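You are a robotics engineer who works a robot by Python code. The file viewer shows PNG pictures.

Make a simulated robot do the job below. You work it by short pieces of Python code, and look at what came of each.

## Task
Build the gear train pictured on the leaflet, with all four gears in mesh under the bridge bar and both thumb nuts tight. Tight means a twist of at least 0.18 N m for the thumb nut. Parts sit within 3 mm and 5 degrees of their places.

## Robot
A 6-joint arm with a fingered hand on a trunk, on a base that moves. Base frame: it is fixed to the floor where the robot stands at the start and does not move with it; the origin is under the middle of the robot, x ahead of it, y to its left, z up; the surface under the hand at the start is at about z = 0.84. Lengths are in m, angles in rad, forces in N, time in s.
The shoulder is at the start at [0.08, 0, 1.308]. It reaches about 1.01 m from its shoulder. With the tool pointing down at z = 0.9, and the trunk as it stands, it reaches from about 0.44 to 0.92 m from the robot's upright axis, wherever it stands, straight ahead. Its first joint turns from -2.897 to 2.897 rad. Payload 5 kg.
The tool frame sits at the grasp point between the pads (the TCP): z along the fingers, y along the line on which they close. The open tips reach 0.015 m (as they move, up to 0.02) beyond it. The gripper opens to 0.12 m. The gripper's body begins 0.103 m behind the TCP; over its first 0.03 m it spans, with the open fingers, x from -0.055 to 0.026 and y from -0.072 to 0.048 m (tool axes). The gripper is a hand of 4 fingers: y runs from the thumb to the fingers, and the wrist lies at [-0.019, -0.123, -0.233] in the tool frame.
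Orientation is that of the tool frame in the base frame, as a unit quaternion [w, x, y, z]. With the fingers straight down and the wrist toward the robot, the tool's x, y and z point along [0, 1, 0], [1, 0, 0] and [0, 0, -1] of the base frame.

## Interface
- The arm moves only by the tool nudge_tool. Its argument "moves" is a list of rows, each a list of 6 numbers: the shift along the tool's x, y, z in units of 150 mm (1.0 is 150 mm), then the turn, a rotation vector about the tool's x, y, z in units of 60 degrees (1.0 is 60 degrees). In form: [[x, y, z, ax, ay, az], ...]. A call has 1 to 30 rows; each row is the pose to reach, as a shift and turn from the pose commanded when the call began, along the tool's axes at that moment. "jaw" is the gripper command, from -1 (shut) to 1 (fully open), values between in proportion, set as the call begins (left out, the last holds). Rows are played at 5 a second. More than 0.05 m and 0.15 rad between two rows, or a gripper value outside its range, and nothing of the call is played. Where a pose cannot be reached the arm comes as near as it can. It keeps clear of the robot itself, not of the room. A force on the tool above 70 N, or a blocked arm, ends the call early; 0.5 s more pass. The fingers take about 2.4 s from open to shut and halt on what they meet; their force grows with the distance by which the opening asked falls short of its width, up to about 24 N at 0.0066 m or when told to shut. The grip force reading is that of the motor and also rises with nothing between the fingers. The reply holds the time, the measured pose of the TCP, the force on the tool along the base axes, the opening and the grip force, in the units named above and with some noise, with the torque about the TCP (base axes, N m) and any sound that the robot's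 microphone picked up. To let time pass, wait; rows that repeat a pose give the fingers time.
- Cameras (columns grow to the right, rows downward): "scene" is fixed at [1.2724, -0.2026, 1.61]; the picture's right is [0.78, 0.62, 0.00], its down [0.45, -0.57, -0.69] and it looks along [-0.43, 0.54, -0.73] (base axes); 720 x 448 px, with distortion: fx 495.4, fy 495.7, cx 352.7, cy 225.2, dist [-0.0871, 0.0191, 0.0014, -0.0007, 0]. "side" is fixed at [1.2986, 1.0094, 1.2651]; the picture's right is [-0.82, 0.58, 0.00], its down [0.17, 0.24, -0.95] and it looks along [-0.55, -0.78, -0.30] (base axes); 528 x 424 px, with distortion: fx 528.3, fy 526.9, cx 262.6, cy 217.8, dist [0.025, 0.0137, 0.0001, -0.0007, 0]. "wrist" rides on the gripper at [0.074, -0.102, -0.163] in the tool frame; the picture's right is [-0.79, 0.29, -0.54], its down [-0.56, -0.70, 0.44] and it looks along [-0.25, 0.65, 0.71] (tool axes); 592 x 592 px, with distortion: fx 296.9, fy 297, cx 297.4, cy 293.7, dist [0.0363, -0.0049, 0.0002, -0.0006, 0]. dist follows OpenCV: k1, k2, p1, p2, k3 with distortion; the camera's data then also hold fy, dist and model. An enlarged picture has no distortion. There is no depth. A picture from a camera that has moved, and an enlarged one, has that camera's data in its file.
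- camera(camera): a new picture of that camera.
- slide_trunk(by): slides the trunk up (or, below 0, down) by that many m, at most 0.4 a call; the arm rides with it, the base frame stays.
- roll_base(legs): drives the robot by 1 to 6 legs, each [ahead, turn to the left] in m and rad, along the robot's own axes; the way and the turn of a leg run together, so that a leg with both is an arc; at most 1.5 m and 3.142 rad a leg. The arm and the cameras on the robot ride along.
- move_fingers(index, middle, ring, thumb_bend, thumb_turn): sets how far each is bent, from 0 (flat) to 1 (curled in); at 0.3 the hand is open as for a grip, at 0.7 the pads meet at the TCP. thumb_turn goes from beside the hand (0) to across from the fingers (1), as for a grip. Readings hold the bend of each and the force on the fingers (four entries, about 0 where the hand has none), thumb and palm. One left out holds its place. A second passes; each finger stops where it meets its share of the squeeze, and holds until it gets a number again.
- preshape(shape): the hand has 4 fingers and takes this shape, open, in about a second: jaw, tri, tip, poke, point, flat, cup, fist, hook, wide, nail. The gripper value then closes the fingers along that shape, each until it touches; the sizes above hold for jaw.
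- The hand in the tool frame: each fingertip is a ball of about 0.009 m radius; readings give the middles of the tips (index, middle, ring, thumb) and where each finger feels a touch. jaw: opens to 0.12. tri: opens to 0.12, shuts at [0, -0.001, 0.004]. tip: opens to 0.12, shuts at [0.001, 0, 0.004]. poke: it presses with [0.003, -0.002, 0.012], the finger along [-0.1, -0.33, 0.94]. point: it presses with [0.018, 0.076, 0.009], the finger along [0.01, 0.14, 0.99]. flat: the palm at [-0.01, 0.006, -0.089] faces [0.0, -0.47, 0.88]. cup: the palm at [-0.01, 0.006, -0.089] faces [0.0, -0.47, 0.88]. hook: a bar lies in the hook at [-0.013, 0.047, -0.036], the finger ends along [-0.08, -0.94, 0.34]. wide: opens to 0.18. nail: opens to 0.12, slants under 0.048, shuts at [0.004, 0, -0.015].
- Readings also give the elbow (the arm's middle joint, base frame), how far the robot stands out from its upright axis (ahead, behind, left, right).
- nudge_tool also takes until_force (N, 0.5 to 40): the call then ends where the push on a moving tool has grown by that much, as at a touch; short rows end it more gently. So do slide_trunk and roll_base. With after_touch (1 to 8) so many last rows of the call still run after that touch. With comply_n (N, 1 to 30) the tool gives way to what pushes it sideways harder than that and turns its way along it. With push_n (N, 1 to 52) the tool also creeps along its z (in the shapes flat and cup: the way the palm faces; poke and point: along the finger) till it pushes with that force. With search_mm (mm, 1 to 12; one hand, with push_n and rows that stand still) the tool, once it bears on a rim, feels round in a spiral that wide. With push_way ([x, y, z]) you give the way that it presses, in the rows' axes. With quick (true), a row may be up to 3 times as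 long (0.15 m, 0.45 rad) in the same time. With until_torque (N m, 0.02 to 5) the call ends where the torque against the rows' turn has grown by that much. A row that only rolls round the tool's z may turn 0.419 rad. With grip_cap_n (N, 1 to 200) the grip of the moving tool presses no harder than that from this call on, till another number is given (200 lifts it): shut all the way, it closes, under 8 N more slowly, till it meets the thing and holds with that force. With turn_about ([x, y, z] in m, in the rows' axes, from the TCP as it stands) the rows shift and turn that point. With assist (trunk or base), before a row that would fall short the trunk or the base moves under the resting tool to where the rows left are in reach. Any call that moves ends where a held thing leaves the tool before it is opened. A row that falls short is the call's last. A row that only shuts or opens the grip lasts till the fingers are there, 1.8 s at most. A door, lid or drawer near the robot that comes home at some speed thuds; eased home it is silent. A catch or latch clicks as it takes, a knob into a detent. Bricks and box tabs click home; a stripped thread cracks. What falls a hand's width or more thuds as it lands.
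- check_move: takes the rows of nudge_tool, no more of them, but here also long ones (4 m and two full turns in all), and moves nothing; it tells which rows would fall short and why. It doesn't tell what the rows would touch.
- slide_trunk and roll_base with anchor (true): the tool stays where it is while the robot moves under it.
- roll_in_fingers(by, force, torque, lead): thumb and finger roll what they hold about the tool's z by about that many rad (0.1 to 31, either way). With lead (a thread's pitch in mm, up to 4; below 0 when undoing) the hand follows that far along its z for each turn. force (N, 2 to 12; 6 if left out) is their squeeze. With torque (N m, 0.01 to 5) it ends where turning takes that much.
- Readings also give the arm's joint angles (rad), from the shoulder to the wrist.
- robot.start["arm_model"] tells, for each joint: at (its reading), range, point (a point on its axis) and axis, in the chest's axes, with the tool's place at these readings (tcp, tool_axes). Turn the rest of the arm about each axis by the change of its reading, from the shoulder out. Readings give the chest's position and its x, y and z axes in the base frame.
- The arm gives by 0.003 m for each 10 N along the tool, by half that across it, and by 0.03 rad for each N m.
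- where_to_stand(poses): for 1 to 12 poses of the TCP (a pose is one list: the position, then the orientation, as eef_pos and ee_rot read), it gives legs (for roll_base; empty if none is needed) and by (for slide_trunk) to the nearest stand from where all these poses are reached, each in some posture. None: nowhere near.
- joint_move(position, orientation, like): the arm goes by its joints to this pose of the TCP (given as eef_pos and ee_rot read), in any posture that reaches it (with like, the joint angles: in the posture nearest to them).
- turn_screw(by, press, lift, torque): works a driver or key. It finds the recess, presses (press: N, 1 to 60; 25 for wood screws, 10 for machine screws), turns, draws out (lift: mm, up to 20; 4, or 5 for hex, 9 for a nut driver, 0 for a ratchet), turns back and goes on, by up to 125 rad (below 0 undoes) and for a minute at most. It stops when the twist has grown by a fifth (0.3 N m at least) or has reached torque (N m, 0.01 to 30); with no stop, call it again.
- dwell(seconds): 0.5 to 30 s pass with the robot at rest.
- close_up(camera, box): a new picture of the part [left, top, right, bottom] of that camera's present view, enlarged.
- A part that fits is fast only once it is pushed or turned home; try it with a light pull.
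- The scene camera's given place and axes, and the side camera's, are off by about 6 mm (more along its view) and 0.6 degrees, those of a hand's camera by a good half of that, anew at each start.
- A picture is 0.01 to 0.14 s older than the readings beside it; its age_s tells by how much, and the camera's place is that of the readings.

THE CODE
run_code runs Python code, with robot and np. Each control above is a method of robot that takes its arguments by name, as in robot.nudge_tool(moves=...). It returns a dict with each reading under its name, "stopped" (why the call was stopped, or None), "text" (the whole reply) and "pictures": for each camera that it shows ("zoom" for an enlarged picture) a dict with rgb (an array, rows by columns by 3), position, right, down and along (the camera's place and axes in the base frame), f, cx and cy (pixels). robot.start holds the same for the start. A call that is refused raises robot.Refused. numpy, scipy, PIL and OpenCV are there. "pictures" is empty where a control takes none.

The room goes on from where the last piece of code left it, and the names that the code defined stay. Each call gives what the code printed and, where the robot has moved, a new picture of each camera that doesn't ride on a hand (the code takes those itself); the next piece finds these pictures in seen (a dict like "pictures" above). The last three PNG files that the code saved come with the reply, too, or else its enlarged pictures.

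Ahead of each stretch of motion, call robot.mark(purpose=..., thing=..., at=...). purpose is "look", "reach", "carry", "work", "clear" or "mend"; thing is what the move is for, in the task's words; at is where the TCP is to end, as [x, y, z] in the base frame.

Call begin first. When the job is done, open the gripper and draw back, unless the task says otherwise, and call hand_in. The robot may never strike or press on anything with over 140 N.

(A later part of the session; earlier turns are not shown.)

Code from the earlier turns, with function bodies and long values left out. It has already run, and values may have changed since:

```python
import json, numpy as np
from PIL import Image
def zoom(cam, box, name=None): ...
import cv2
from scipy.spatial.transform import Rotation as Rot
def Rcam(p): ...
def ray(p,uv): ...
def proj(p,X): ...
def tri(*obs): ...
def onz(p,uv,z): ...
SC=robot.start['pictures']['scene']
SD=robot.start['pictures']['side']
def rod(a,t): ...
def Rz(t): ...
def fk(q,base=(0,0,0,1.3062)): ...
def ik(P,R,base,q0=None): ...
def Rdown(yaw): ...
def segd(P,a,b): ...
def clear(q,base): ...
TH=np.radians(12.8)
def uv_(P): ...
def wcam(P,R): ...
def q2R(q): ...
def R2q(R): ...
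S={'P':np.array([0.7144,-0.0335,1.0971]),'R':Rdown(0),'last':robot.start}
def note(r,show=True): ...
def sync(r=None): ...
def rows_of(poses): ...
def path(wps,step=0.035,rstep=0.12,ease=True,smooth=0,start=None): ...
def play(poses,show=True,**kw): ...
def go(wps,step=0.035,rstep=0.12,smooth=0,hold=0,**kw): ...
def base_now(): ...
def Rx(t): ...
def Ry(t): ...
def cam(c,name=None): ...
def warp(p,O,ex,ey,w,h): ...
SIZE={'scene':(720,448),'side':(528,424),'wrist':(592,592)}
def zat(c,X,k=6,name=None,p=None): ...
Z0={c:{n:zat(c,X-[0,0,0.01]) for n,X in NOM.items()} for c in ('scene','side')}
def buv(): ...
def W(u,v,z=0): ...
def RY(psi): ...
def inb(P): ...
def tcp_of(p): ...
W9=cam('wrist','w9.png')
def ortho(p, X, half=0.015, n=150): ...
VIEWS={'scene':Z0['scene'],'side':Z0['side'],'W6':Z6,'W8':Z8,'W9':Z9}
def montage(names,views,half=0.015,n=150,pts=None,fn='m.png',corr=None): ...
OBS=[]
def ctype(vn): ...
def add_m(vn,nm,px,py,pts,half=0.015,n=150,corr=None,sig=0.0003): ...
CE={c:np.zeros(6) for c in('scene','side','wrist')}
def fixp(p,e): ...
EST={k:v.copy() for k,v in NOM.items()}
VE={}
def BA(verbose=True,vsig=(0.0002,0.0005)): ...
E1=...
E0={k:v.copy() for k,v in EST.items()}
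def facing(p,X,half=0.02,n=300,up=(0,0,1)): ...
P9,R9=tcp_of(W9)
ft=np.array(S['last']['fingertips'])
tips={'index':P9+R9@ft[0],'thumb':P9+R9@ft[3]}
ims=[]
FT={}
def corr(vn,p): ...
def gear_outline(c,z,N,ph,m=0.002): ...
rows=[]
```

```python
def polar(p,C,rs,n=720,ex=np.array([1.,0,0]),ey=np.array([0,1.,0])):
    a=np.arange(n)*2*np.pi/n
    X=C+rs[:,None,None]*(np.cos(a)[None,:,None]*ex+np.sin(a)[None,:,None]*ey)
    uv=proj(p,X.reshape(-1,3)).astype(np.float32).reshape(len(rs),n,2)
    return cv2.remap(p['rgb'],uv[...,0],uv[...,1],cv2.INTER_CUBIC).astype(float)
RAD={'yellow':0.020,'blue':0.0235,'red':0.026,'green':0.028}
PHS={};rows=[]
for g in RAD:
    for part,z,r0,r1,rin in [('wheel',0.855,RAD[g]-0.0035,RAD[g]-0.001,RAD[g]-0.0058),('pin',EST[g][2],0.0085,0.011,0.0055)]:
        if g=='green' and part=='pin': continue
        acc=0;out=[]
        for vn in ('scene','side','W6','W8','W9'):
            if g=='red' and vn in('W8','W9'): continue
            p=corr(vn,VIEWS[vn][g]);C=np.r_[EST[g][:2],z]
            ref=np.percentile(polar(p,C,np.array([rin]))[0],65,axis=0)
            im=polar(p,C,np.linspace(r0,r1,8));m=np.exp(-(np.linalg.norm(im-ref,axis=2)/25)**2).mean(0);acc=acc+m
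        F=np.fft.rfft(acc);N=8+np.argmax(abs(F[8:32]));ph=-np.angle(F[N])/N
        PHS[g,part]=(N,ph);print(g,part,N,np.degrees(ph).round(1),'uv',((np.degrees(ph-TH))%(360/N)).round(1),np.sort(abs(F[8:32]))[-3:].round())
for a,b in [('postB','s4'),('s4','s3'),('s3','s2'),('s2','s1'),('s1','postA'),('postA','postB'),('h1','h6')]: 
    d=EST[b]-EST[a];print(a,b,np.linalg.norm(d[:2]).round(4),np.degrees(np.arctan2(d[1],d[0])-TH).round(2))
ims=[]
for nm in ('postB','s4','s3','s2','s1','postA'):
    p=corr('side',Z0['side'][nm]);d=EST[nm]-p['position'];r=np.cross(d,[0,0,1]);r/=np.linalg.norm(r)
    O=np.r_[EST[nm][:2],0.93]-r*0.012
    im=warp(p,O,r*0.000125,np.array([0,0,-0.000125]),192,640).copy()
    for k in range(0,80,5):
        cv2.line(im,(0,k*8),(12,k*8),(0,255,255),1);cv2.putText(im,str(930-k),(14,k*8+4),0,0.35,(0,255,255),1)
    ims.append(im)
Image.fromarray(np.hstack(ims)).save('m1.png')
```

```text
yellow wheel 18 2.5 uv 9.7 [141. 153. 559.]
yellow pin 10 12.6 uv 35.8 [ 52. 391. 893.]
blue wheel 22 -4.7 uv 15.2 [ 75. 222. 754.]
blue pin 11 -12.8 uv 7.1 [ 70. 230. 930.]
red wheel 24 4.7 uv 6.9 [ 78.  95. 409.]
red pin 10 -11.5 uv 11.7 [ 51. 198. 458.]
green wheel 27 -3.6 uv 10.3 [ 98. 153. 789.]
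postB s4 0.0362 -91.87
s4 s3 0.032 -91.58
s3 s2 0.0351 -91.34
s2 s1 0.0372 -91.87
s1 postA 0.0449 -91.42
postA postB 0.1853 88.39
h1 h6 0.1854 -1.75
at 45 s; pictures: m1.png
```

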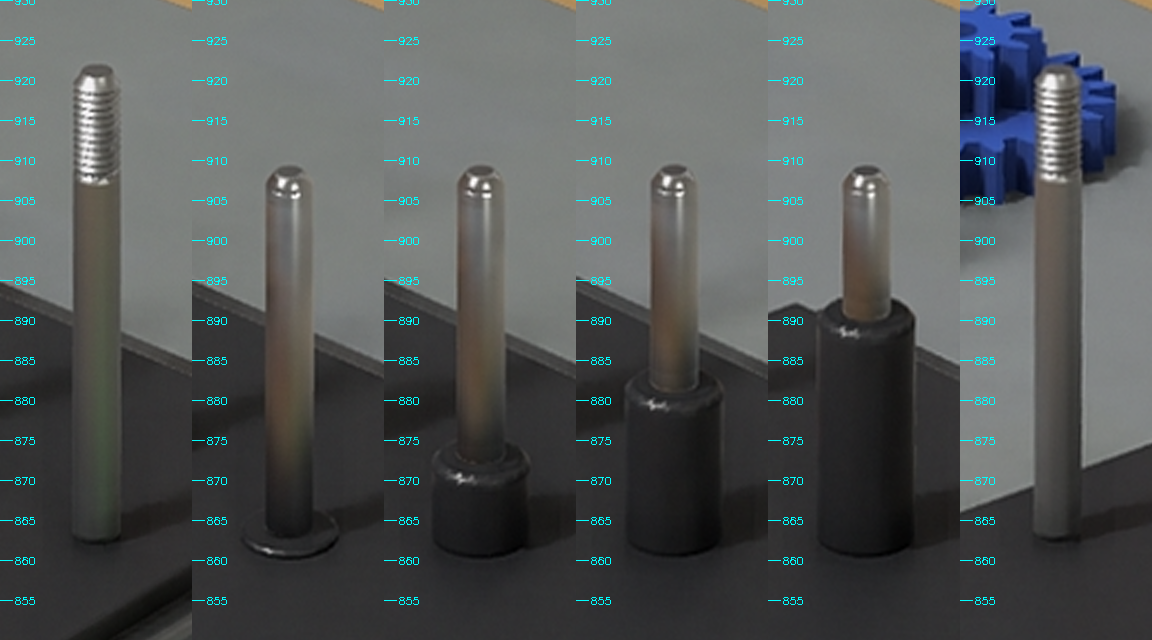

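```python
Xc=P9+R9@np.array([-0.02,0.01,-0.04])
ims=[];G=[]
for c in ('side','scene'):
    z=zat(c,Xc,k=4);pc=corr(c,z);im,g=facing(pc,Xc,0.07,640);im=im.copy();G.append((pc,g))
    ims.append(im)
Image.fromarray(np.clip(np.hstack(ims)*1.3,0,255).astype(np.uint8)).save('m1.png')
def fray(G,xy):
    pc,(O,a,b)=G;X=O+a*xy[0]+b*xy[1];return pc,proj(pc,X)[0]
```

```text
at 45 s; pictures: m1.png
```

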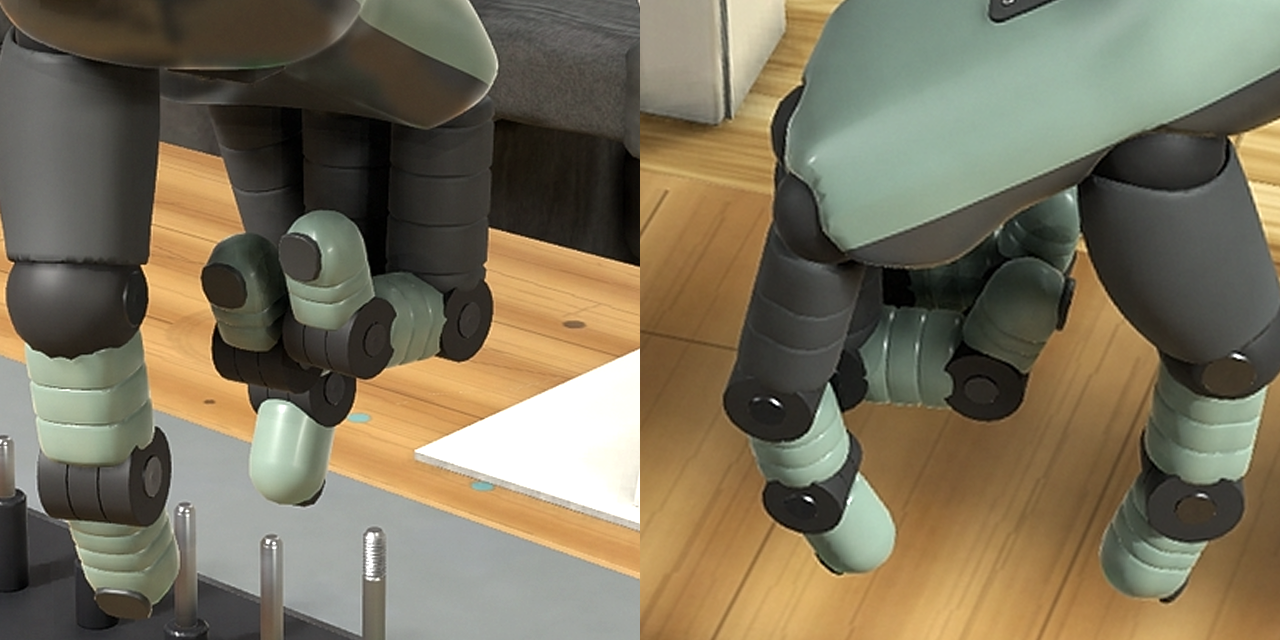

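```python
def on_toolx(G,xy,x):
    o,d=ray(*fray(G,xy));o=R9.T@(o-P9);d=R9.T@d;return o+d*(x-o[0])/d[0]
print('ring DIP',on_toolx(G[0],(376,340),-0.045),'ring PIP',on_toolx(G[0],(470,320),-0.047))
print('mid DIP',on_toolx(G[1],(347,392),-0.002),'mid PIP',on_toolx(G[1],(200,383),-0.003))
print('idx DIP',on_toolx(G[1],(165,507),0.012),'idx PIP',on_toolx(G[1],(125,410),0.015))
print('thumb IP',on_toolx(G[1],(555,508),0.012),on_toolx(G[0],(152,478),-0.012))
```

```text
ring DIP [-0.045 -0.009 -0.046] ring PIP [-0.047   0.0293 -0.0387]
mid DIP [-0.002   0.0018 -0.0349] mid PIP [-0.003   0.034  -0.0333]
idx DIP [ 0.012   0.0399 -0.01  ] idx PIP [ 0.015   0.0475 -0.0389]
thumb IP [ 0.012  -0.045  -0.0188] [-0.012  -0.0452 -0.0208]
at 45 s; pictures: none, as the robot has not moved
```

```python
def jaw_of(w): return float(np.clip(w/0.06-1,-1,1))
Pg=np.r_[EST['yellow'][:2],0.8718];Rg=RY(197.8)
robot.mark(purpose='reach',thing='yellow gear',at=Pg.tolist())
r=go([(Pg+[0,0,0.035],Rg),(Pg,Rg)],step=0.02,smooth=1,jaw=jaw_of(0.033),hold=1)
def state(show=True):
    p=cam('wrist');P,R=tcp_of(p)
    if show: print('camTCP-cmd mm',((P-S['P'])*1000).round(1),'rot',np.degrees(Rot.from_matrix(R@S['R'].T).as_rotvec()).round(2),'tips',S['last']['fingertips'][0],S['last']['fingertips'][3],'ff',S['last']['finger forces'])
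    return p,P,R
def look3(X,half=0.035,n=420,fn='m1.png',marks=(),cams=('wrist','scene','side'),gain=1.0):
    ims=[];G={}
    for c in cams:
        p=cam('wrist') if c=='wrist' else {'scene':SC,'side':SD}[c]
        d=np.linalg.norm(X-p['position']);k=float(np.clip(min(SIZE[c])/(2.3*half*p['f']/d),1,6))
        z=zat(c,X,k=k,p=corr(c,p));pc=corr(c,z);im,g=facing(pc,X,half,n);im=np.clip(im*gain,0,255).astype(np.uint8);G[c]=(pc,g,z)
        for M in marks:
            for m in np.atleast_2d(M):
                dd=m-pc['position'];O,a,b=g;nn=np.cross(a,b);Y=pc['position']+dd*((O-pc['position'])@nn)/(dd@nn)
                cv2.circle(im,(int(round((Y-O)@a/(a@a))),int(round((Y-O)@b/(b@b)))),1,(255,0,255),-1)
        ims.append(im)
    Image.fromarray(np.hstack(ims)).save(fn);return G
p,P,R=state()
G=look3(EST['yellow'],marks=[EST['yellow']])
```

```text
t 46.5 pos [0.903, 0.4394, 0.8688] F [0.3, 0.0, 1.2] T [0.0, -0.04, -0.02] w 0.0352 gf 0.1 stop None
    joints allow a turn about the tool's z of: [1.222, -1.222]
camTCP-cmd mm [ 1.8  1.  -2. ] rot [0.14 0.03 0.07] tips [0.0004, 0.0264, 0.0048] [0.0, -0.0257, 0.0033] ff [0.1, 0.1, 0.1, 0.0, 0.0, 0.0]
at 46 s; pictures: scene, side, m1.png
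```

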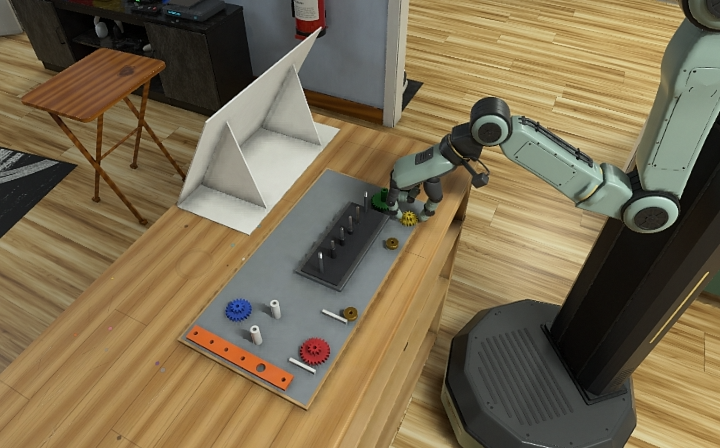

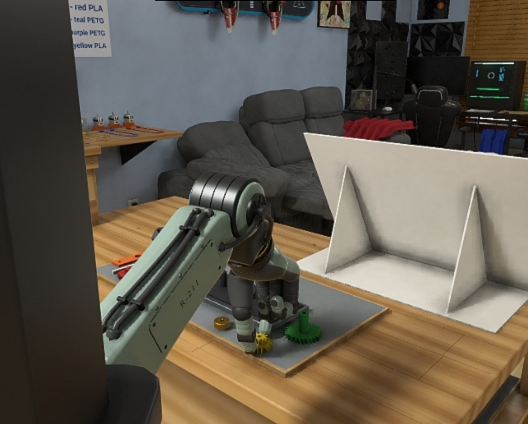

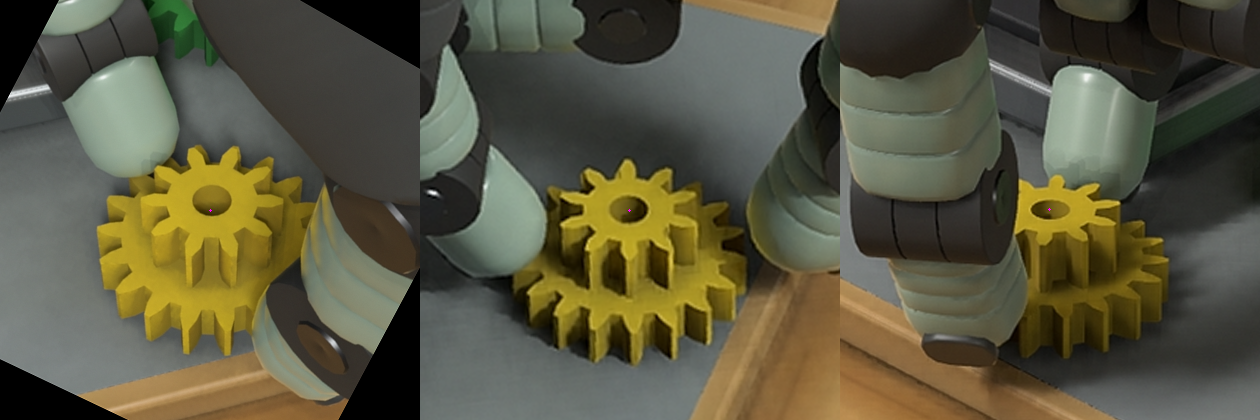

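```python
from scipy.ndimage import map_coordinates, gaussian_filter
from scipy.optimize import minimize
BORE={'green':.0033,'yellow':.0033,'blue':.0033,'red':.0033,'nut1':.0034,'nut2':.0034,'sp1':.0035,'sp2':.0035,'h1':.0035,'h2':.0035,'h3':.0035,'h4':.0035,'h6':.0035,'h5':.008}
def fitcircle(p,X,r,search=0.004,s=0.0001,rtol=0.0003):
    half=r+search+0.002;n=int(2*half/s);half=n*s/2
    im=ortho(p,X,half,n).astype(float);im=gaussian_filter(im,(1.2,1.2,0))
    L=np.log(im+15);gy,gx=np.gradient(L,axis=(0,1))
    a=np.linspace(0,2*np.pi,72,endpoint=False);ca,sa=np.cos(a),np.sin(a)
    def score(c):
        xs=c[0]+c[2]*ca;ys=c[1]+c[2]*sa
        g=np.stack([map_coordinates(gx[...,k],[ys,xs],order=1)*ca+map_coordinates(gy[...,k],[ys,xs],order=1)*sa for k in range(3)],1)
        return np.sqrt(np.linalg.norm(g,axis=1)+1e-4).mean()
    c0=n/2-0.5;k=int(search/s);best=max(((score((c0+i,c0+j,r/s)),c0+i,c0+j) for i in range(-k,k+1,3) for j in range(-k,k+1,3)))
    o=minimize(lambda c:-score(c)+0.002*((c[2]*s-r)/rtol)**2,[best[1],best[2],r/s],method='Nelder-Mead',options=dict(xatol=0.05,fatol=1e-5,initial_simplex=np.array([best[1],best[2],r/s])+np.vstack([np.zeros(3),np.eye(3)*1.5])))
    c=o.x;return X+np.array([(c[0]-c0)*s,-(c[1]-c0)*s,0]),c[2]*s,-o.fun
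for nm in ('yellow','green','nut2','sp1','h1','s4','s2','postB'):
    for vn in ('scene','side','W9'):
        Y,rr,sc=fitcircle(corr(vn,VIEWS[vn][nm]),EST[nm],BORE.get(nm,0.0016),search=0.002);print(nm,vn,((Y-EST[nm])*1000)[:2].round(2),round(rr*1000,2),round(sc,2),end=' | ')
    print()
W10=cam('wrist','w.png');VIEWS['W10']={n:zat('wrist',EST[n],p=corr('x',W10),k=6) for n in EST}
montage(['yellow','nut2','postA','s1','s2','s3','s4','postB'],['W10'],pts=EST,corr=corr,fn='m2.png')
```

```text
yellow scene [-0.16 -0.21] 3.15 0.57 | yellow side [-0.13 -0.07] 3.17 0.57 | yellow W9 [-0.09 -0.01] 3.18 0.57 | 
green scene [-0.08 -0.21] 3.16 0.52 | green side [-0.07 -0.05] 3.2 0.48 | green W9 [-0.22  0.07] 3.22 0.47 | 
nut2 scene [-0.04 -0.04] 3.23 0.63 | nut2 side [-0.14 -0.2 ] 3.24 0.47 | nut2 W9 [ 0.11 -0.  ] 3.26 0.61 | 
sp1 scene [-0.17 -0.08] 3.37 0.57 | sp1 side [-0.13  0.06] 3.28 0.35 | sp1 W9 [-0.16 -0.09] 3.38 0.44 | 
h1 scene [-0.01 -0.07] 3.58 0.61 | h1 side [-0.28 -0.19] 3.45 0.38 | h1 W9 [-0.05  0.14] 3.53 0.42 | 
s4 scene [-0.58  0.38] 1.65 0.44 | s4 side [-0.33 -0.27] 1.53 0.3 | s4 W9 [-0.24 -0.04] 1.58 0.29 | 
s2 scene [-0.4   0.19] 1.77 0.47 | s2 side [-0.1   0.21] 1.5 0.34 | s2 W9 [-0.21  0.1 ] 1.5 0.31 | 
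postB scene [-0.18 -0.37] 1.95 0.27 | postB side [-0.07  0.1 ] 1.89 0.31 | postB W9 [ 1.26 -1.48] 1.43 0.2 |
at 46 s; pictures: w.png, m2.png
```

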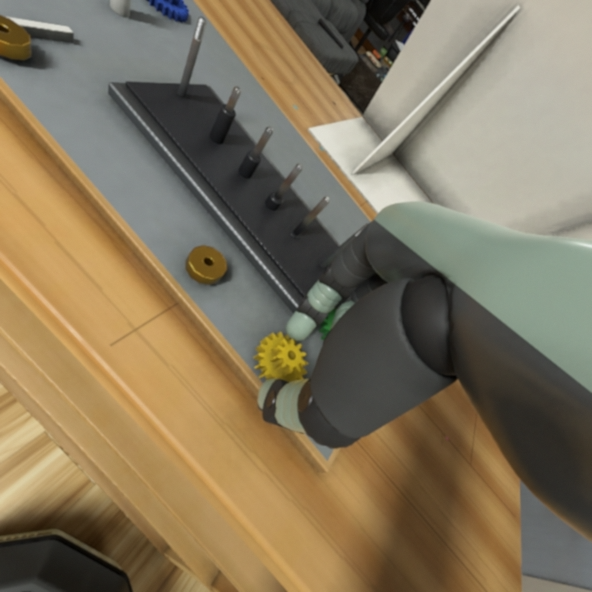

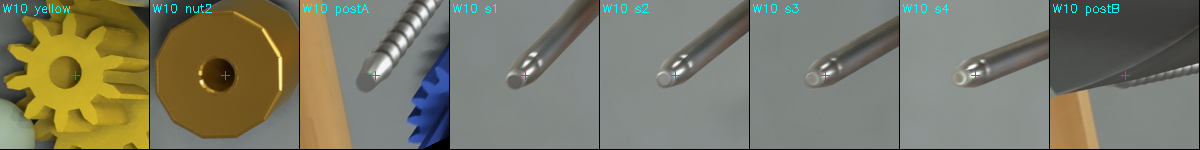

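```python
def visible(p,X,m=25):
    c=(X-p['position'])@Rcam(p)
    if c[2]<=0: return False
    u,v=proj(p,X)[0];h,w=p['rgb'].shape[:2];return m<u<w-m and m<v<h-m
def add_pt(vn,nm,Y,p,sig):
    uv=proj(corr(vn,p),Y)[0];d=np.linalg.norm(Y-p['position']);OBS.append((vn,ctype(vn),p,nm,uv,max(0.4,sig*p['f']/d)))
def auto(vn,names,search=0.001,off=np.zeros(3),show=False):
    for nm in names:
        p=VIEWS[vn][nm];pc=corr(vn,p)
        if not visible(pc,EST[nm]): continue
        r=BORE.get(nm,0.0019 if nm.startswith('post') else 0.0016)
        Y,rr,sc=fitcircle(pc,EST[nm]+off,r,search=search)
        if show: print(vn,nm,((Y-EST[nm])*1000)[:2].round(2),round(rr*1000,2),round(sc,2))
        if abs(rr-r)<0.0004 and np.linalg.norm(Y-EST[nm]-off)<search*1.3+0.0002 and sc>(0.33 if nm in BORE else 0.24):
            add_pt(vn,nm,Y,p,(0.00012 if nm in BORE else 0.00025)*(2 if vn in('W0','W1') else 1))
for k in ('green','yellow','blue','red','nut1','nut2'): BORE[k]=0.0032
BORE['sp1']=BORE['sp2']=0.00335
OLD=OBS[:];OBS.clear()
seen_={}
for o in OLD: seen_.setdefault(o[0],[]).append(o[3])
for vn,l in seen_.items(): auto(vn,l+(['h2','h3','h4'] if vn in('scene','W6') else []),search=0.0012)
have={(o[0],o[3]) for o in OBS}
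OBS+= [o for o in OLD if (o[0],o[3]) not in have]
auto('W10',['yellow','nut2','postA','s1','s2','s3','s4'],search=0.0012,off=np.array([-0.002,-0.0005,0]),show=True)
BA(vsig=(0.001,0.002))
def true_tcp(vn,p): return tcp_of(fixp(p,VE[vn]))
P,R=true_tcp('W10',W10);print('TCP',P,'gear in tool',R.T@(EST['yellow']-P), (P-S['P'])*1000)
```

```text
W10 yellow [-1.99  0.51] 3.25 0.5
W10 nut2 [-1.31  0.01] 3.25 0.57
W10 postA [-1.87 -1.53] 1.94 0.29
W10 s1 [-2.04 -1.4 ] 1.46 0.33
W10 s2 [-1.44 -0.84] 1.72 0.26
W10 s3 [-1.71 -0.6 ] 1.63 0.22
W10 s4 [-0.15  0.81] 1.38 0.36
scene [-2.8867  2.4637 -3.9641  1.6081 -6.3198  2.6558] sd [2.5 3.  3.3 2.3 2.8 2.5]
side [-0.0615  2.0473 -0.0387  5.1159  3.5151  1.9096] sd [2.7 2.7 3.  1.7 2.8 2.1]
wrist [ 1.9874  1.2135  7.5774 -0.9902  5.4208 -7.5841] sd [2.  1.4 2.3 2.3 1.9 2.5]
W0 [ 0.3  -0.31  0.28  0.27  0.9  -0.01]
W1 [-0.52  0.28 -0.23 -0.86 -1.14  0.48]
W10 [-0.82  0.21  0.09 -0.18 -0.07  2.5 ]
W6 [ 0.51 -0.32  0.39  1.48  0.82 -0.71]
W8 [ 0.97  0.29 -0.06 -1.03  1.12 -1.44]
W9 [-0.25 -0.04 -0.28  0.24 -1.09 -1.3 ]
blue [0.7872 0.0553 0.8665] [ 0.7799 -0.1205] [0.8 0.8 3. ]
green [0.8247 0.4525 0.8869] [0.9044 0.2585] [1.  0.9 2.8]
h1 [ 0.7654 -0.0272  0.8553] [ 0.7404 -0.1961] [1.  1.  3.1]
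h6 [0.9473 0.0078 0.8552] [ 0.9255 -0.2022] [0.9 0.9 3. ]
nut1 [0.9549 0.1747 0.862 ] [ 0.9699 -0.0412] [0.7 0.7 2.9]
nut2 [0.9146 0.3586 0.8617] [0.9713 0.1471] [0.8 0.8 2.8]
postA [0.8556 0.2099 0.9232] [0.8808 0.0151] [0.6 0.6 2.9]
postB [0.8199 0.392  0.923 ] [0.8864 0.2006] [0.8 0.8 2.9]
red [0.9526 0.0802 0.8664] [ 0.9467 -0.1329] [0.8 0.8 3. ]
s1 [0.8467 0.2541 0.9107] [0.882  0.0602] [0.6 0.7 2.9]
s2 [0.8398 0.2905 0.9107] [0.8833 0.0972] [0.7 0.7 2.9]
s3 [0.8331 0.3248 0.9106] [0.8843 0.1321] [0.7 0.7 2.9]
s4 [0.8268 0.3563 0.9106] [0.8852 0.1643] [0.8 0.8 2.9]
sp1 [0.8487 0.0924 0.8893] [ 0.8481 -0.0979] [0.7 0.7 3. ]
sp2 [0.8601 0.0334 0.8893] [ 0.8461 -0.158 ] [0.8 0.8 3. ]
yellow [0.8989 0.4407 0.866 ] [0.9742 0.2306] [0.9 0.9 2.8]
rms mm 0.19741643337878553 [('W8', 'postB', np.float64(0.92)), ('W1', 's2', np.float64(0.62)), ('W8', 's4', np.float64(0.55)), ('W1', 's1', np.float64(0.5)), ('W8', 's3', np.float64(0.48)), ('W10', 's2', np.float64(0.4))]
TCP [0.9013 0.4413 0.8691] gear in tool [-0.0008  0.0024  0.0031] [ 2.4449  0.6739 -2.6842]
at 46 s; pictures: none, as the robot has not moved
```

```python
S['P'],S['R']=P,R
ZO=EST['yellow'][2]-0.8642;print(ZO)
Pg=np.r_[EST['yellow'][:2],0.8712]-Rg@np.array([0.0002,0.0005,0])
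robot.mark(purpose='reach',thing='yellow gear',at=Pg.tolist())
r=play([(Pg,Rg)])
r=play([(Pg,Rg)],jaw=-1,grip_cap_n=7)
p,P,R=state()
G=look3(EST['yellow'],marks=[EST['yellow']])
```

```text
0.001773784983250648
t 47.0 pos [0.8982, 0.4388, 0.8731] F [-0.1, -0.3, 0.6] T [0.0, -0.02, 0.01] w 0.0352 gf 0.0 stop None
    joints allow a turn about the tool's z of: [1.222, -1.222]
t 48.7 pos [0.8995, 0.4395, 0.8735] F [0.1, 1.2, 1.9] T [-0.02, 0.02, 0.0] w 0.0178 gf 4.7 stop None
    mean force: [-0.2, -0.23, 0.61]
    touch: [[0.0017, 0.0112, 0.0085], -, -, [0.0017, -0.0117, 0.0085]]
    joints allow a turn about the tool's z of: [1.222, -1.222]
camTCP-cmd mm [-0.4 -0.3  1.9] rot [ 0.05  0.15 -0.04] tips [0.002, 0.0169, 0.0056] [0.0, -0.0188, 0.0029] ff [3.9, 0.1, 0.0, 0.1, 3.7, 0.0]
at 49 s; pictures: scene, side, m1.png
```

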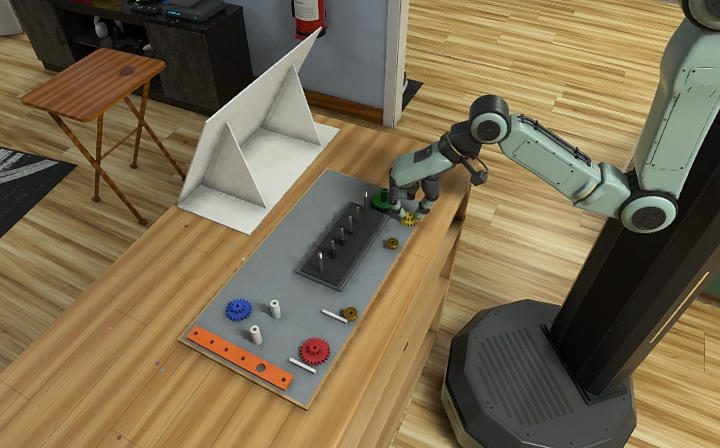

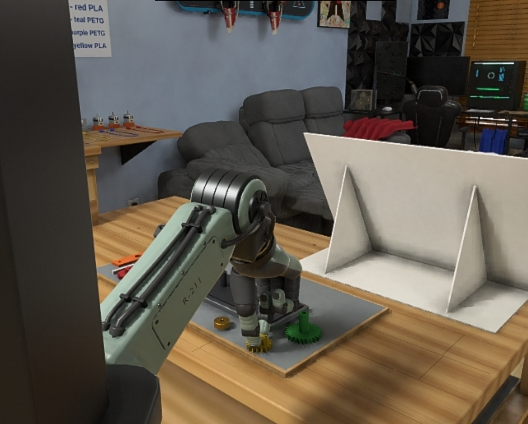

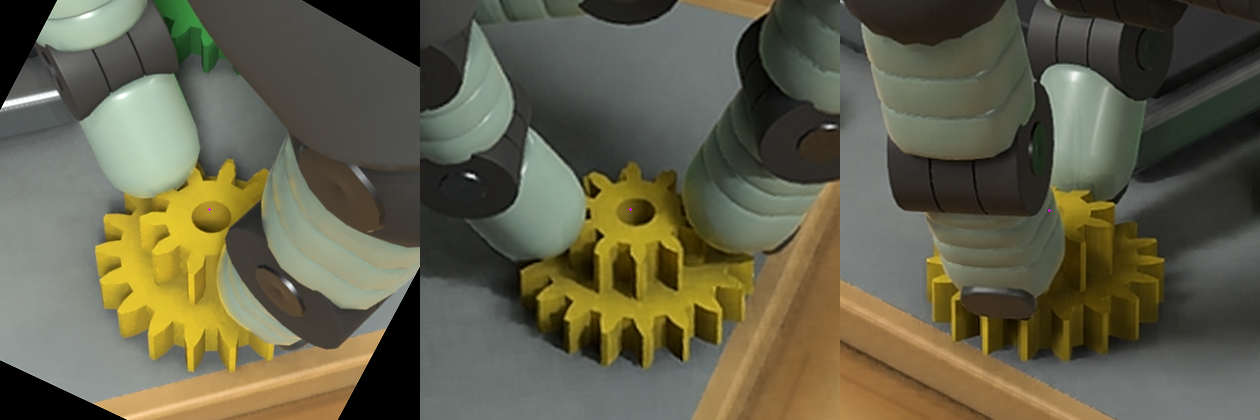

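```python
robot.mark(purpose='mend',thing='yellow gear',at=[float(Pg[0]),float(Pg[1]),0.8695])
Pn=S['P'].copy()
r=play([(Pn,Rg),(Pn,Rg),(Pn-[0,0,0.001],Rg),(Pn-[0,0,0.002],Rg),(Pn-[0,0,0.003],Rg),(Pn-[0,0,0.0038],Rg),(Pn-[0,0,0.0038],Rg),(Pn-[0,0,0.0038],Rg)],jaw=jaw_of(0.0255))
p,P,R=state();print(P)
G=look3(EST['yellow'],marks=[EST['yellow']])
```

```text
t 51.3 pos [0.8983, 0.44, 0.87] F [-0.3, 0.4, 1.0] T [-0.01, 0.0, -0.03] w 0.0266 gf 0.1 stop None
    mean force: [0.11, 0.04, 1.17]
    touch: [[-0.0003, 0.0185, 0.0114], -, -, -]
    joints allow a turn about the tool's z of: [1.222, -1.222]
camTCP-cmd mm [-0.9 -0.1  1.6] rot [-0.04  0.11 -0.01] tips [0.0006, 0.0219, 0.0046] [-0.0001, -0.0235, 0.0036] ff [0.8, 0.0, 0.0, 0.1, 0.2, 0.0]
[0.8983 0.441  0.869 ]
at 51 s; pictures: scene, side, m1.png
```

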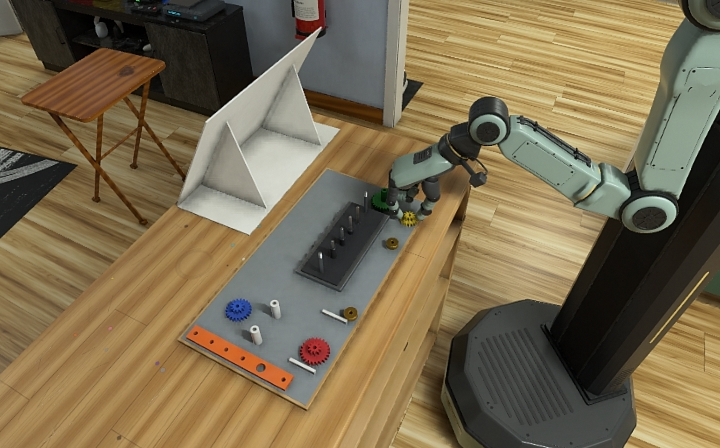

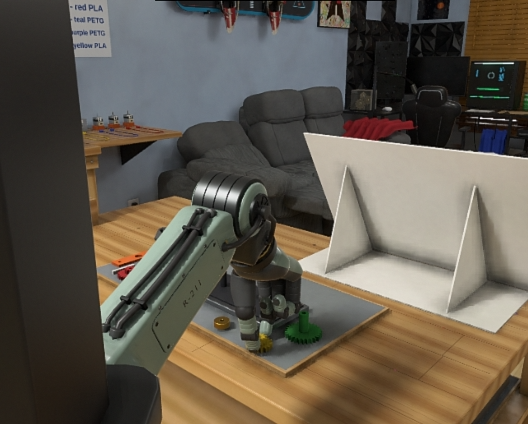

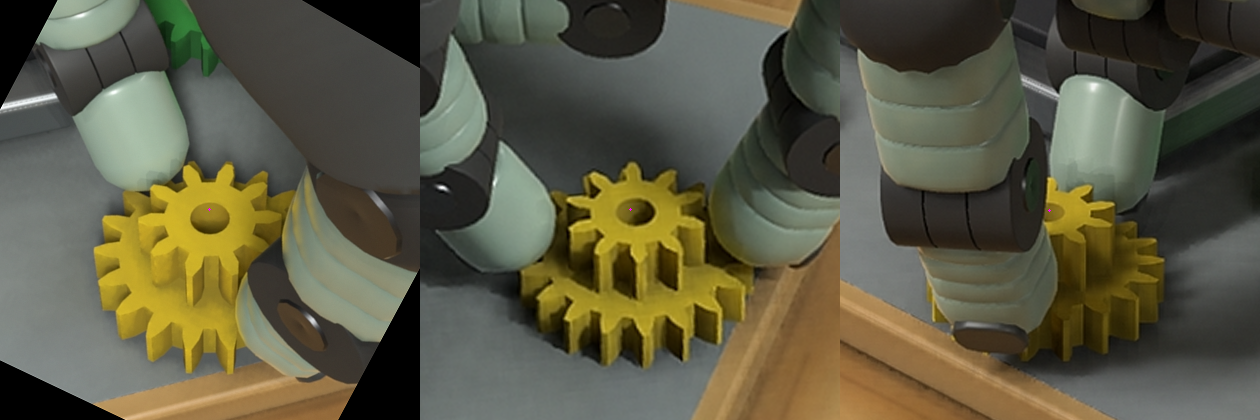

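```python
Pn=S['P']+[0,0,0.0013]
r=play([(Pn,Rg)])
r=play([(Pn,Rg)],jaw=-1,grip_cap_n=7)
p,P,R=state();print(P)
G=look3(EST['yellow'],marks=[EST['yellow']])
```

```text
t 51.6 pos [0.8985, 0.4401, 0.87] F [0.1, -0.5, 1.1] T [-0.02, 0.02, -0.01] w 0.0273 gf 0.0 stop None
    touch: [[-0.0005, 0.0191, 0.0115], -, -, -]
    joints allow a turn about the tool's z of: [1.222, -1.222]
t 52.3 pos [0.8968, 0.4394, 0.8697] F [-1.2, -0.8, 2.5] T [-0.03, 0.07, -0.01] w 0.0169 gf 4.4 stop None
    mean force: [-0.31, 0.14, 1.34]
    touch: [[-0.0002, 0.0152, 0.0108], -, -, [-0.0005, -0.0129, 0.0049]]
    joints allow a turn about the tool's z of: [1.222, -1.222]
camTCP-cmd mm [-1.9  0.7  2.3] rot [ 0.04  0.31 -0.08] tips [0.0019, 0.0176, 0.0054] [-0.0013, -0.0218, 0.0044] ff [3.9, 0.0, 0.0, 0.0, 0.7, 0.0]
[0.8973 0.4418 0.871 ]
at 52 s; pictures: scene, side, m1.png
```

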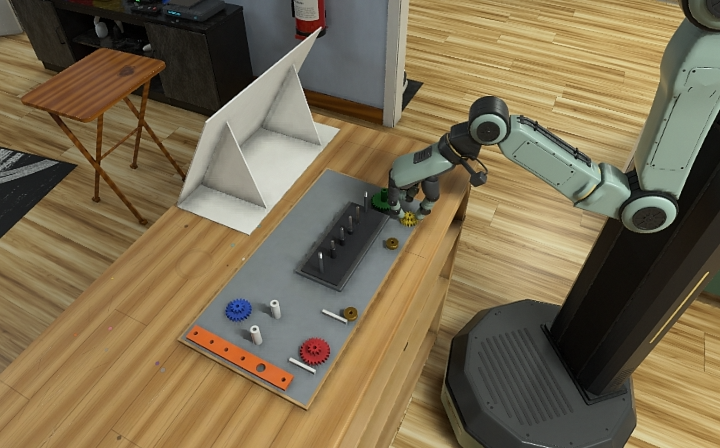

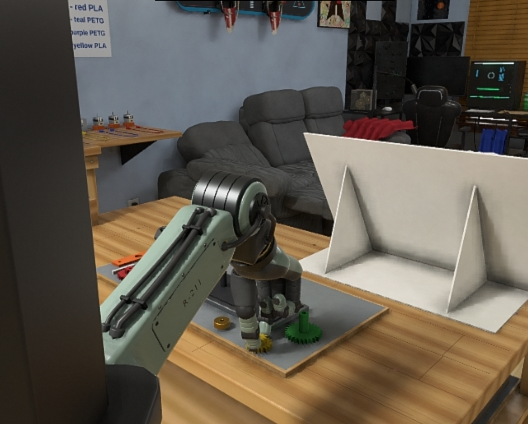

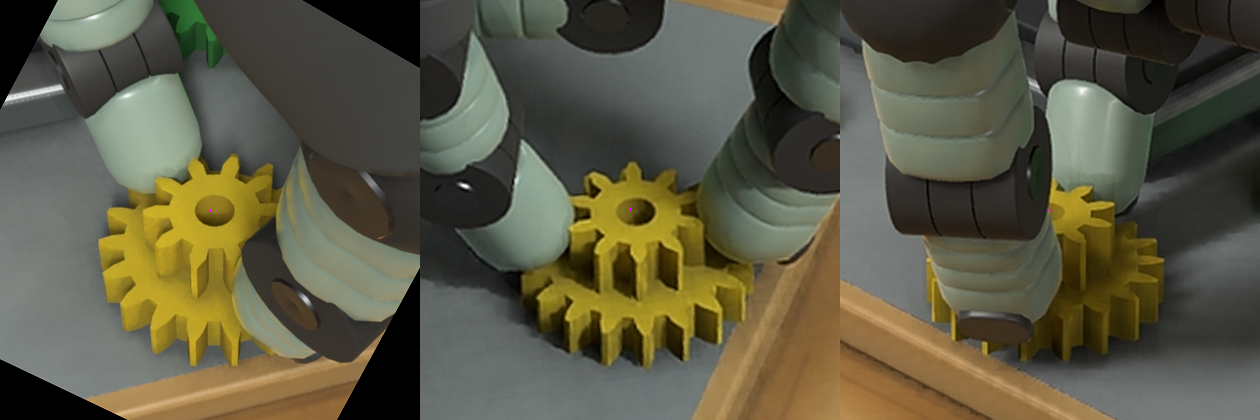

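```python
robot.mark(purpose='carry',thing='yellow gear',at=[float(EST['s4'][0]),float(EST['s4'][1]),0.888])
Pn=S['P'].copy()
r=play([(Pn+[0,0,0.0005],Rg),(Pn+[0,0,0.001],Rg),(Pn+[0,0,0.0015],Rg),(Pn+[0,0,0.002],Rg),(Pn+[0,0,0.003],Rg),(Pn+[0,0,0.005],Rg)])
p,P,R=state();print(P)
G=look3(EST['yellow'],marks=[EST['yellow']])
```

```text
t 53.8 pos [0.8991, 0.4402, 0.8737] F [-0.2, 1.1, 0.0] T [0.02, 0.01, 0.0] w 0.0188 gf 3.0 stop None
    touch: [[0.0007, 0.0116, 0.0078], -, -, [0.0005, -0.0129, 0.005]]
    joints allow a turn about the tool's z of: [1.222, -1.222]
camTCP-cmd mm [-1.8 -0.2  0.1] rot [ 0.07  0.08 -0.05] tips [0.0005, 0.0177, 0.0049] [-0.0002, -0.0205, 0.0027] ff [3.2, 0.0, 0.0, 0.0, 3.2, 0.0]
[0.8974 0.4409 0.8738]
at 54 s; pictures: scene, side, m1.png
```

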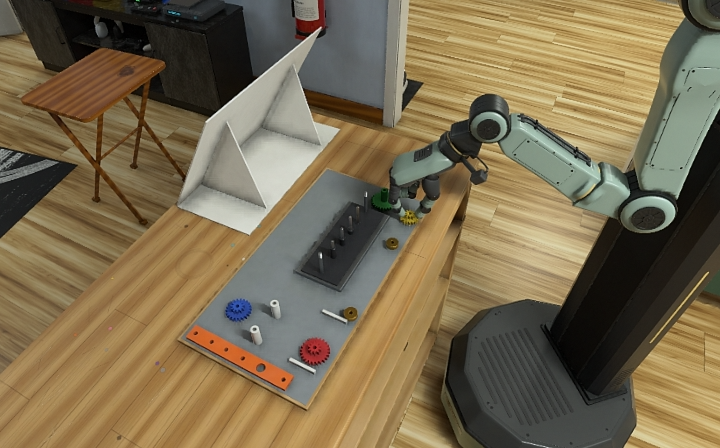

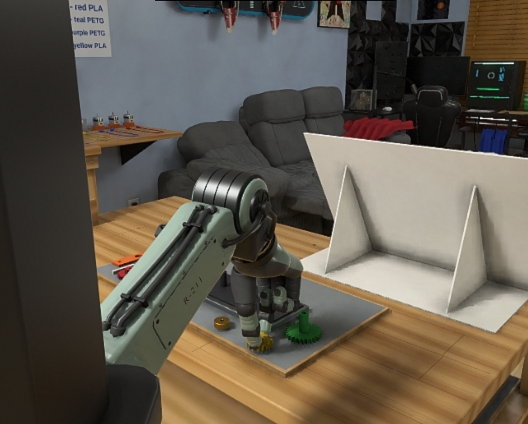

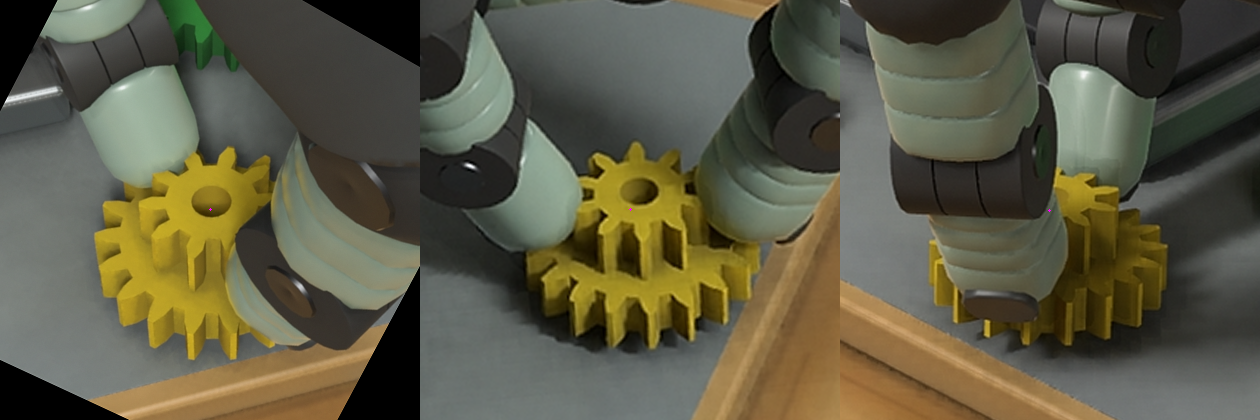

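```python
Rp=RY(213);Ph=np.r_[EST['s4'][:2],0.9375]
P0=S['P'].copy()
r=go([(P0+[0,0,0.05],Rg),(0.5*(P0+Ph)*[1,1,0]+[0,0,0.955],RY(206)),(Ph+[0,0,0.012],Rp),(Ph,Rp)],step=0.016,smooth=1.2,hold=1)
p,P,R=state();print(P)
G=look3(EST['s4']+[0,0,0.01],marks=[EST['s4']],half=0.04)
```

```text
t 56.6 pos [0.8348, 0.3665, 0.9512] F [0.2, 0.0, 0.2] T [0.02, 0.02, -0.01] w 0.0094 gf 0.1 stop stopped in row 12: the held thing left the tool; the commanded pose is now the measured one
    joints allow a turn about the tool's z of: [1.222, -1.047]
    stopped in row 12: the held thing left the tool; the commanded pose is now the measured one
camTCP-cmd mm [-2.6  0.9 -0.9] rot [-0.01  0.1   0.  ] tips [0.0023, 0.0134, 0.0051] [-0.0001, -0.0151, 0.0025] ff [0.1, 0.0, 0.0, 0.1, 0.1, 0.0]
[0.8322 0.3674 0.9503]
at 57 s; pictures: scene, side, m1.png
```

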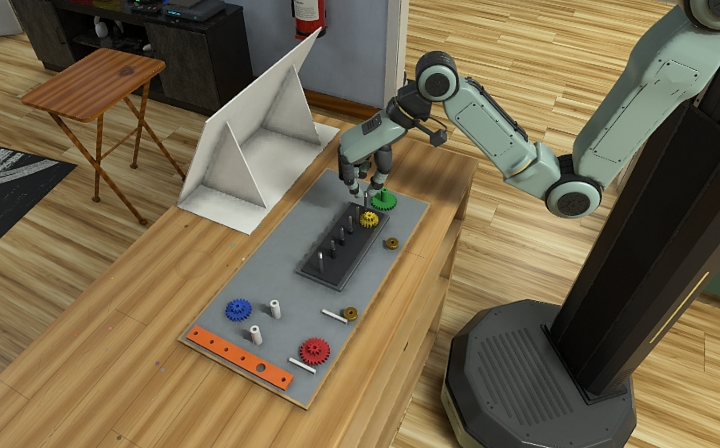

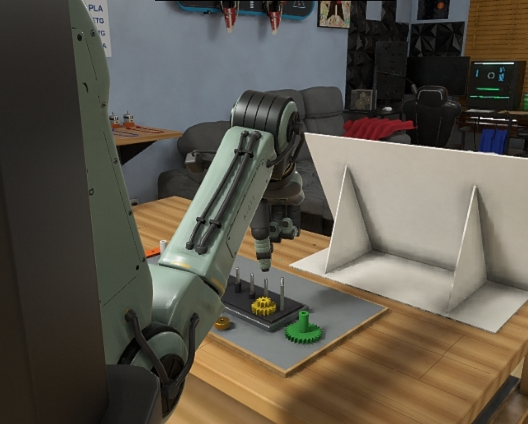

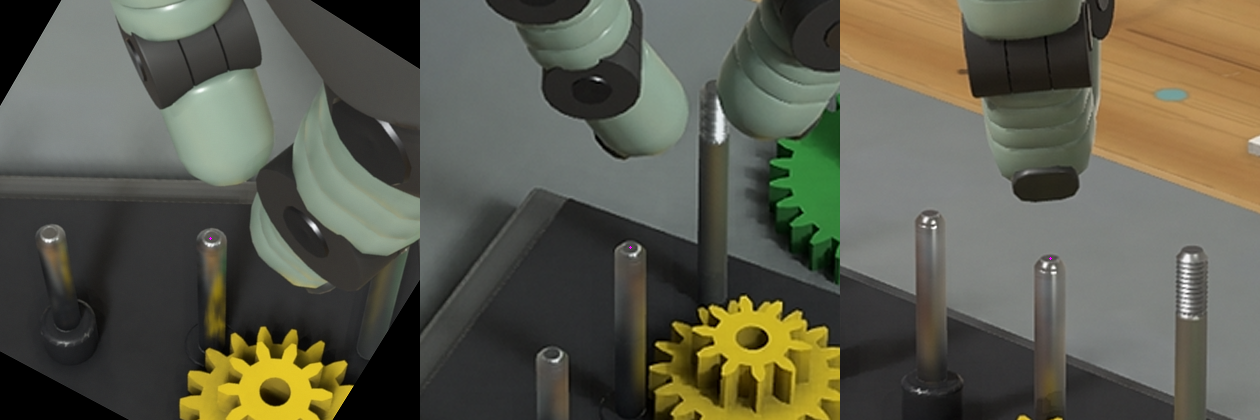

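```python
robot.mark(purpose='mend',thing='yellow gear',at=S['P'].tolist())
r=note(robot.preshape(shape='nail'));print(r['fingertips'],r['bend'])
Y=tri((G['scene'][0],proj(G['scene'][0],G['scene'][1][0]+G['scene'][1][1]*(752-420)+G['scene'][1][2]*338)[0]),(G['wrist'][0],proj(G['wrist'][0],G['wrist'][1][0]+G['wrist'][1][1]*275+G['wrist'][1][2]*392)[0]));print(Y,uv_(Y[0]))
Yg=Y[0]
G=look3(Yg,half=0.05,fn='m2.png')
p,P,R=state()
G=look3(P,half=0.09)
```

```text
t 57.7 pos [0.8343, 0.3661, 0.9507] F [-0.1, 0.0, 0.2] T [0.01, -0.01, -0.03] w 0.1103 gf 0.0 stop None
[[0.0001, 0.0623, 0.0051], [-0.0121, -0.0042, -0.0559], [-0.0327, -0.008, -0.0659], [0.0, -0.0664, 0.0024]] [0.33, 0.93, 0.95, 0.34, 0.98]
(array([0.8432, 0.3741, 0.8822]), [0.0002, 0.0002]) [0.9051 0.1779]
camTCP-cmd mm [-2.3  1.2 -0.7] rot [-0.02  0.11 -0.01] tips [0.0001, 0.0623, 0.0051] [0.0, -0.0664, 0.0024] ff [0.1, 0.0, 0.0, 0.0, 0.1, 0.0]
at 58 s; pictures: scene, side, m2.png, m1.png
```

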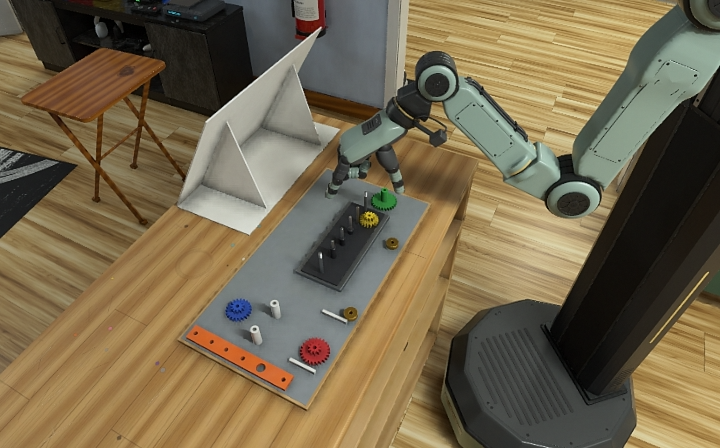

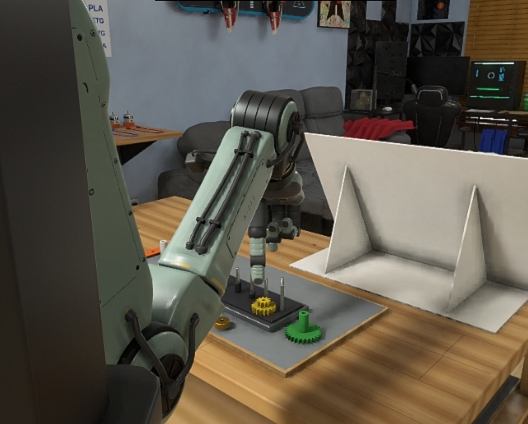

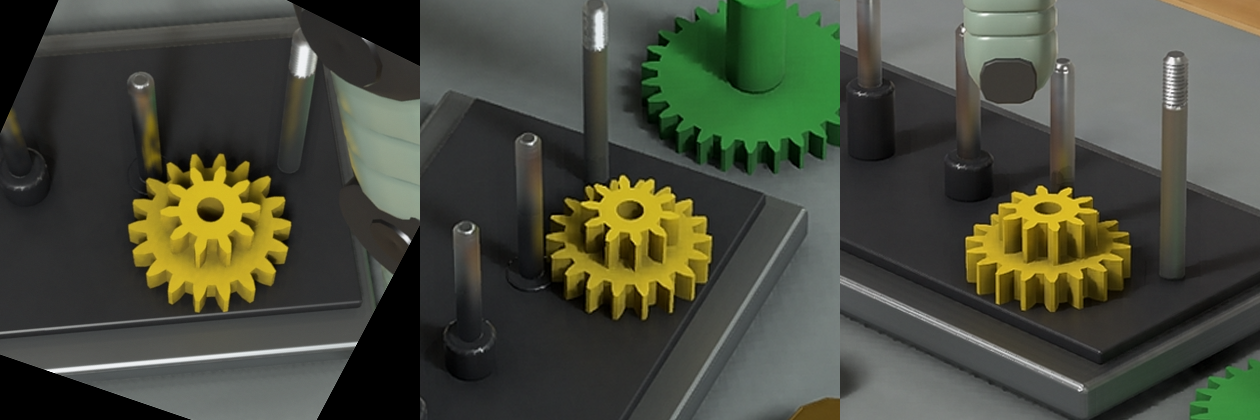

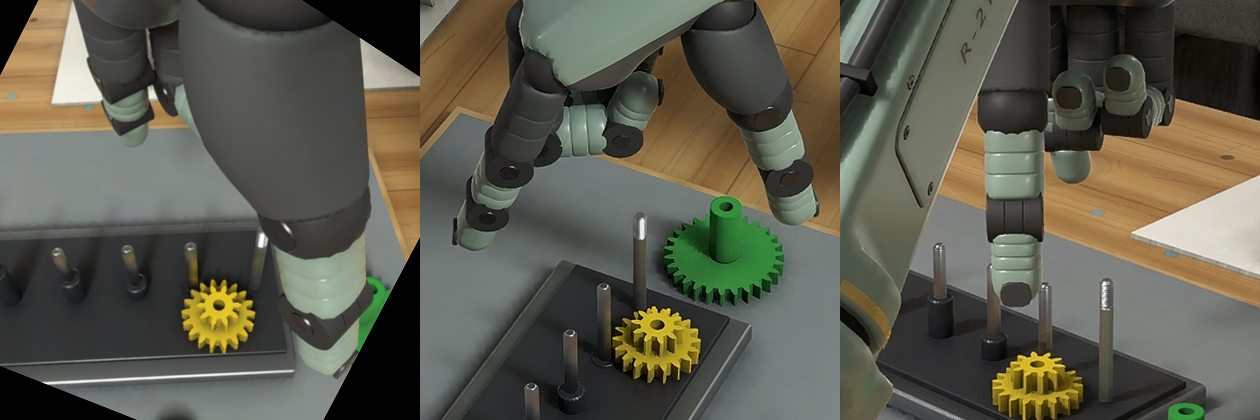

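```python
r=play([(S['P'],S['R'])],jaw=jaw_of(0.033));print(r['fingertips'],r['bend'])
p,P,R=state();P9,R9=P,R
G=look3(P+R@np.array([0,0,-0.02]),half=0.055,n=600,cams=('scene','side'),gain=1.25)
G2=look3(P+R@np.array([0,0,-0.01]),half=0.04,n=600,cams=('wrist',),gain=1.25,fn='m2.png')
```

```text
t 60.5 pos [0.8332, 0.367, 0.9506] F [0.4, 0.3, -0.2] T [0.0, -0.02, -0.01] w 0.0331 gf 0.0 stop None
    mean force: [0.02, -0.02, 0.1]
    joints allow a turn about the tool's z of: [1.222, -1.047]
[[0.0036, 0.0239, -0.0153], [-0.0121, -0.0042, -0.0559], [-0.0332, -0.0083, -0.0657], [0.0037, -0.0275, -0.0174]] [0.71, 0.93, 0.96, 0.48, 1.0]
camTCP-cmd mm [-2.3  1.2 -0.7] rot [-0.01  0.1  -0.01] tips [0.0036, 0.0239, -0.0153] [0.0037, -0.0275, -0.0174] ff [0.1, 0.0, 0.1, 0.1, 0.1, 0.0]
at 60 s; pictures: scene, side, m1.png, m2.png
```

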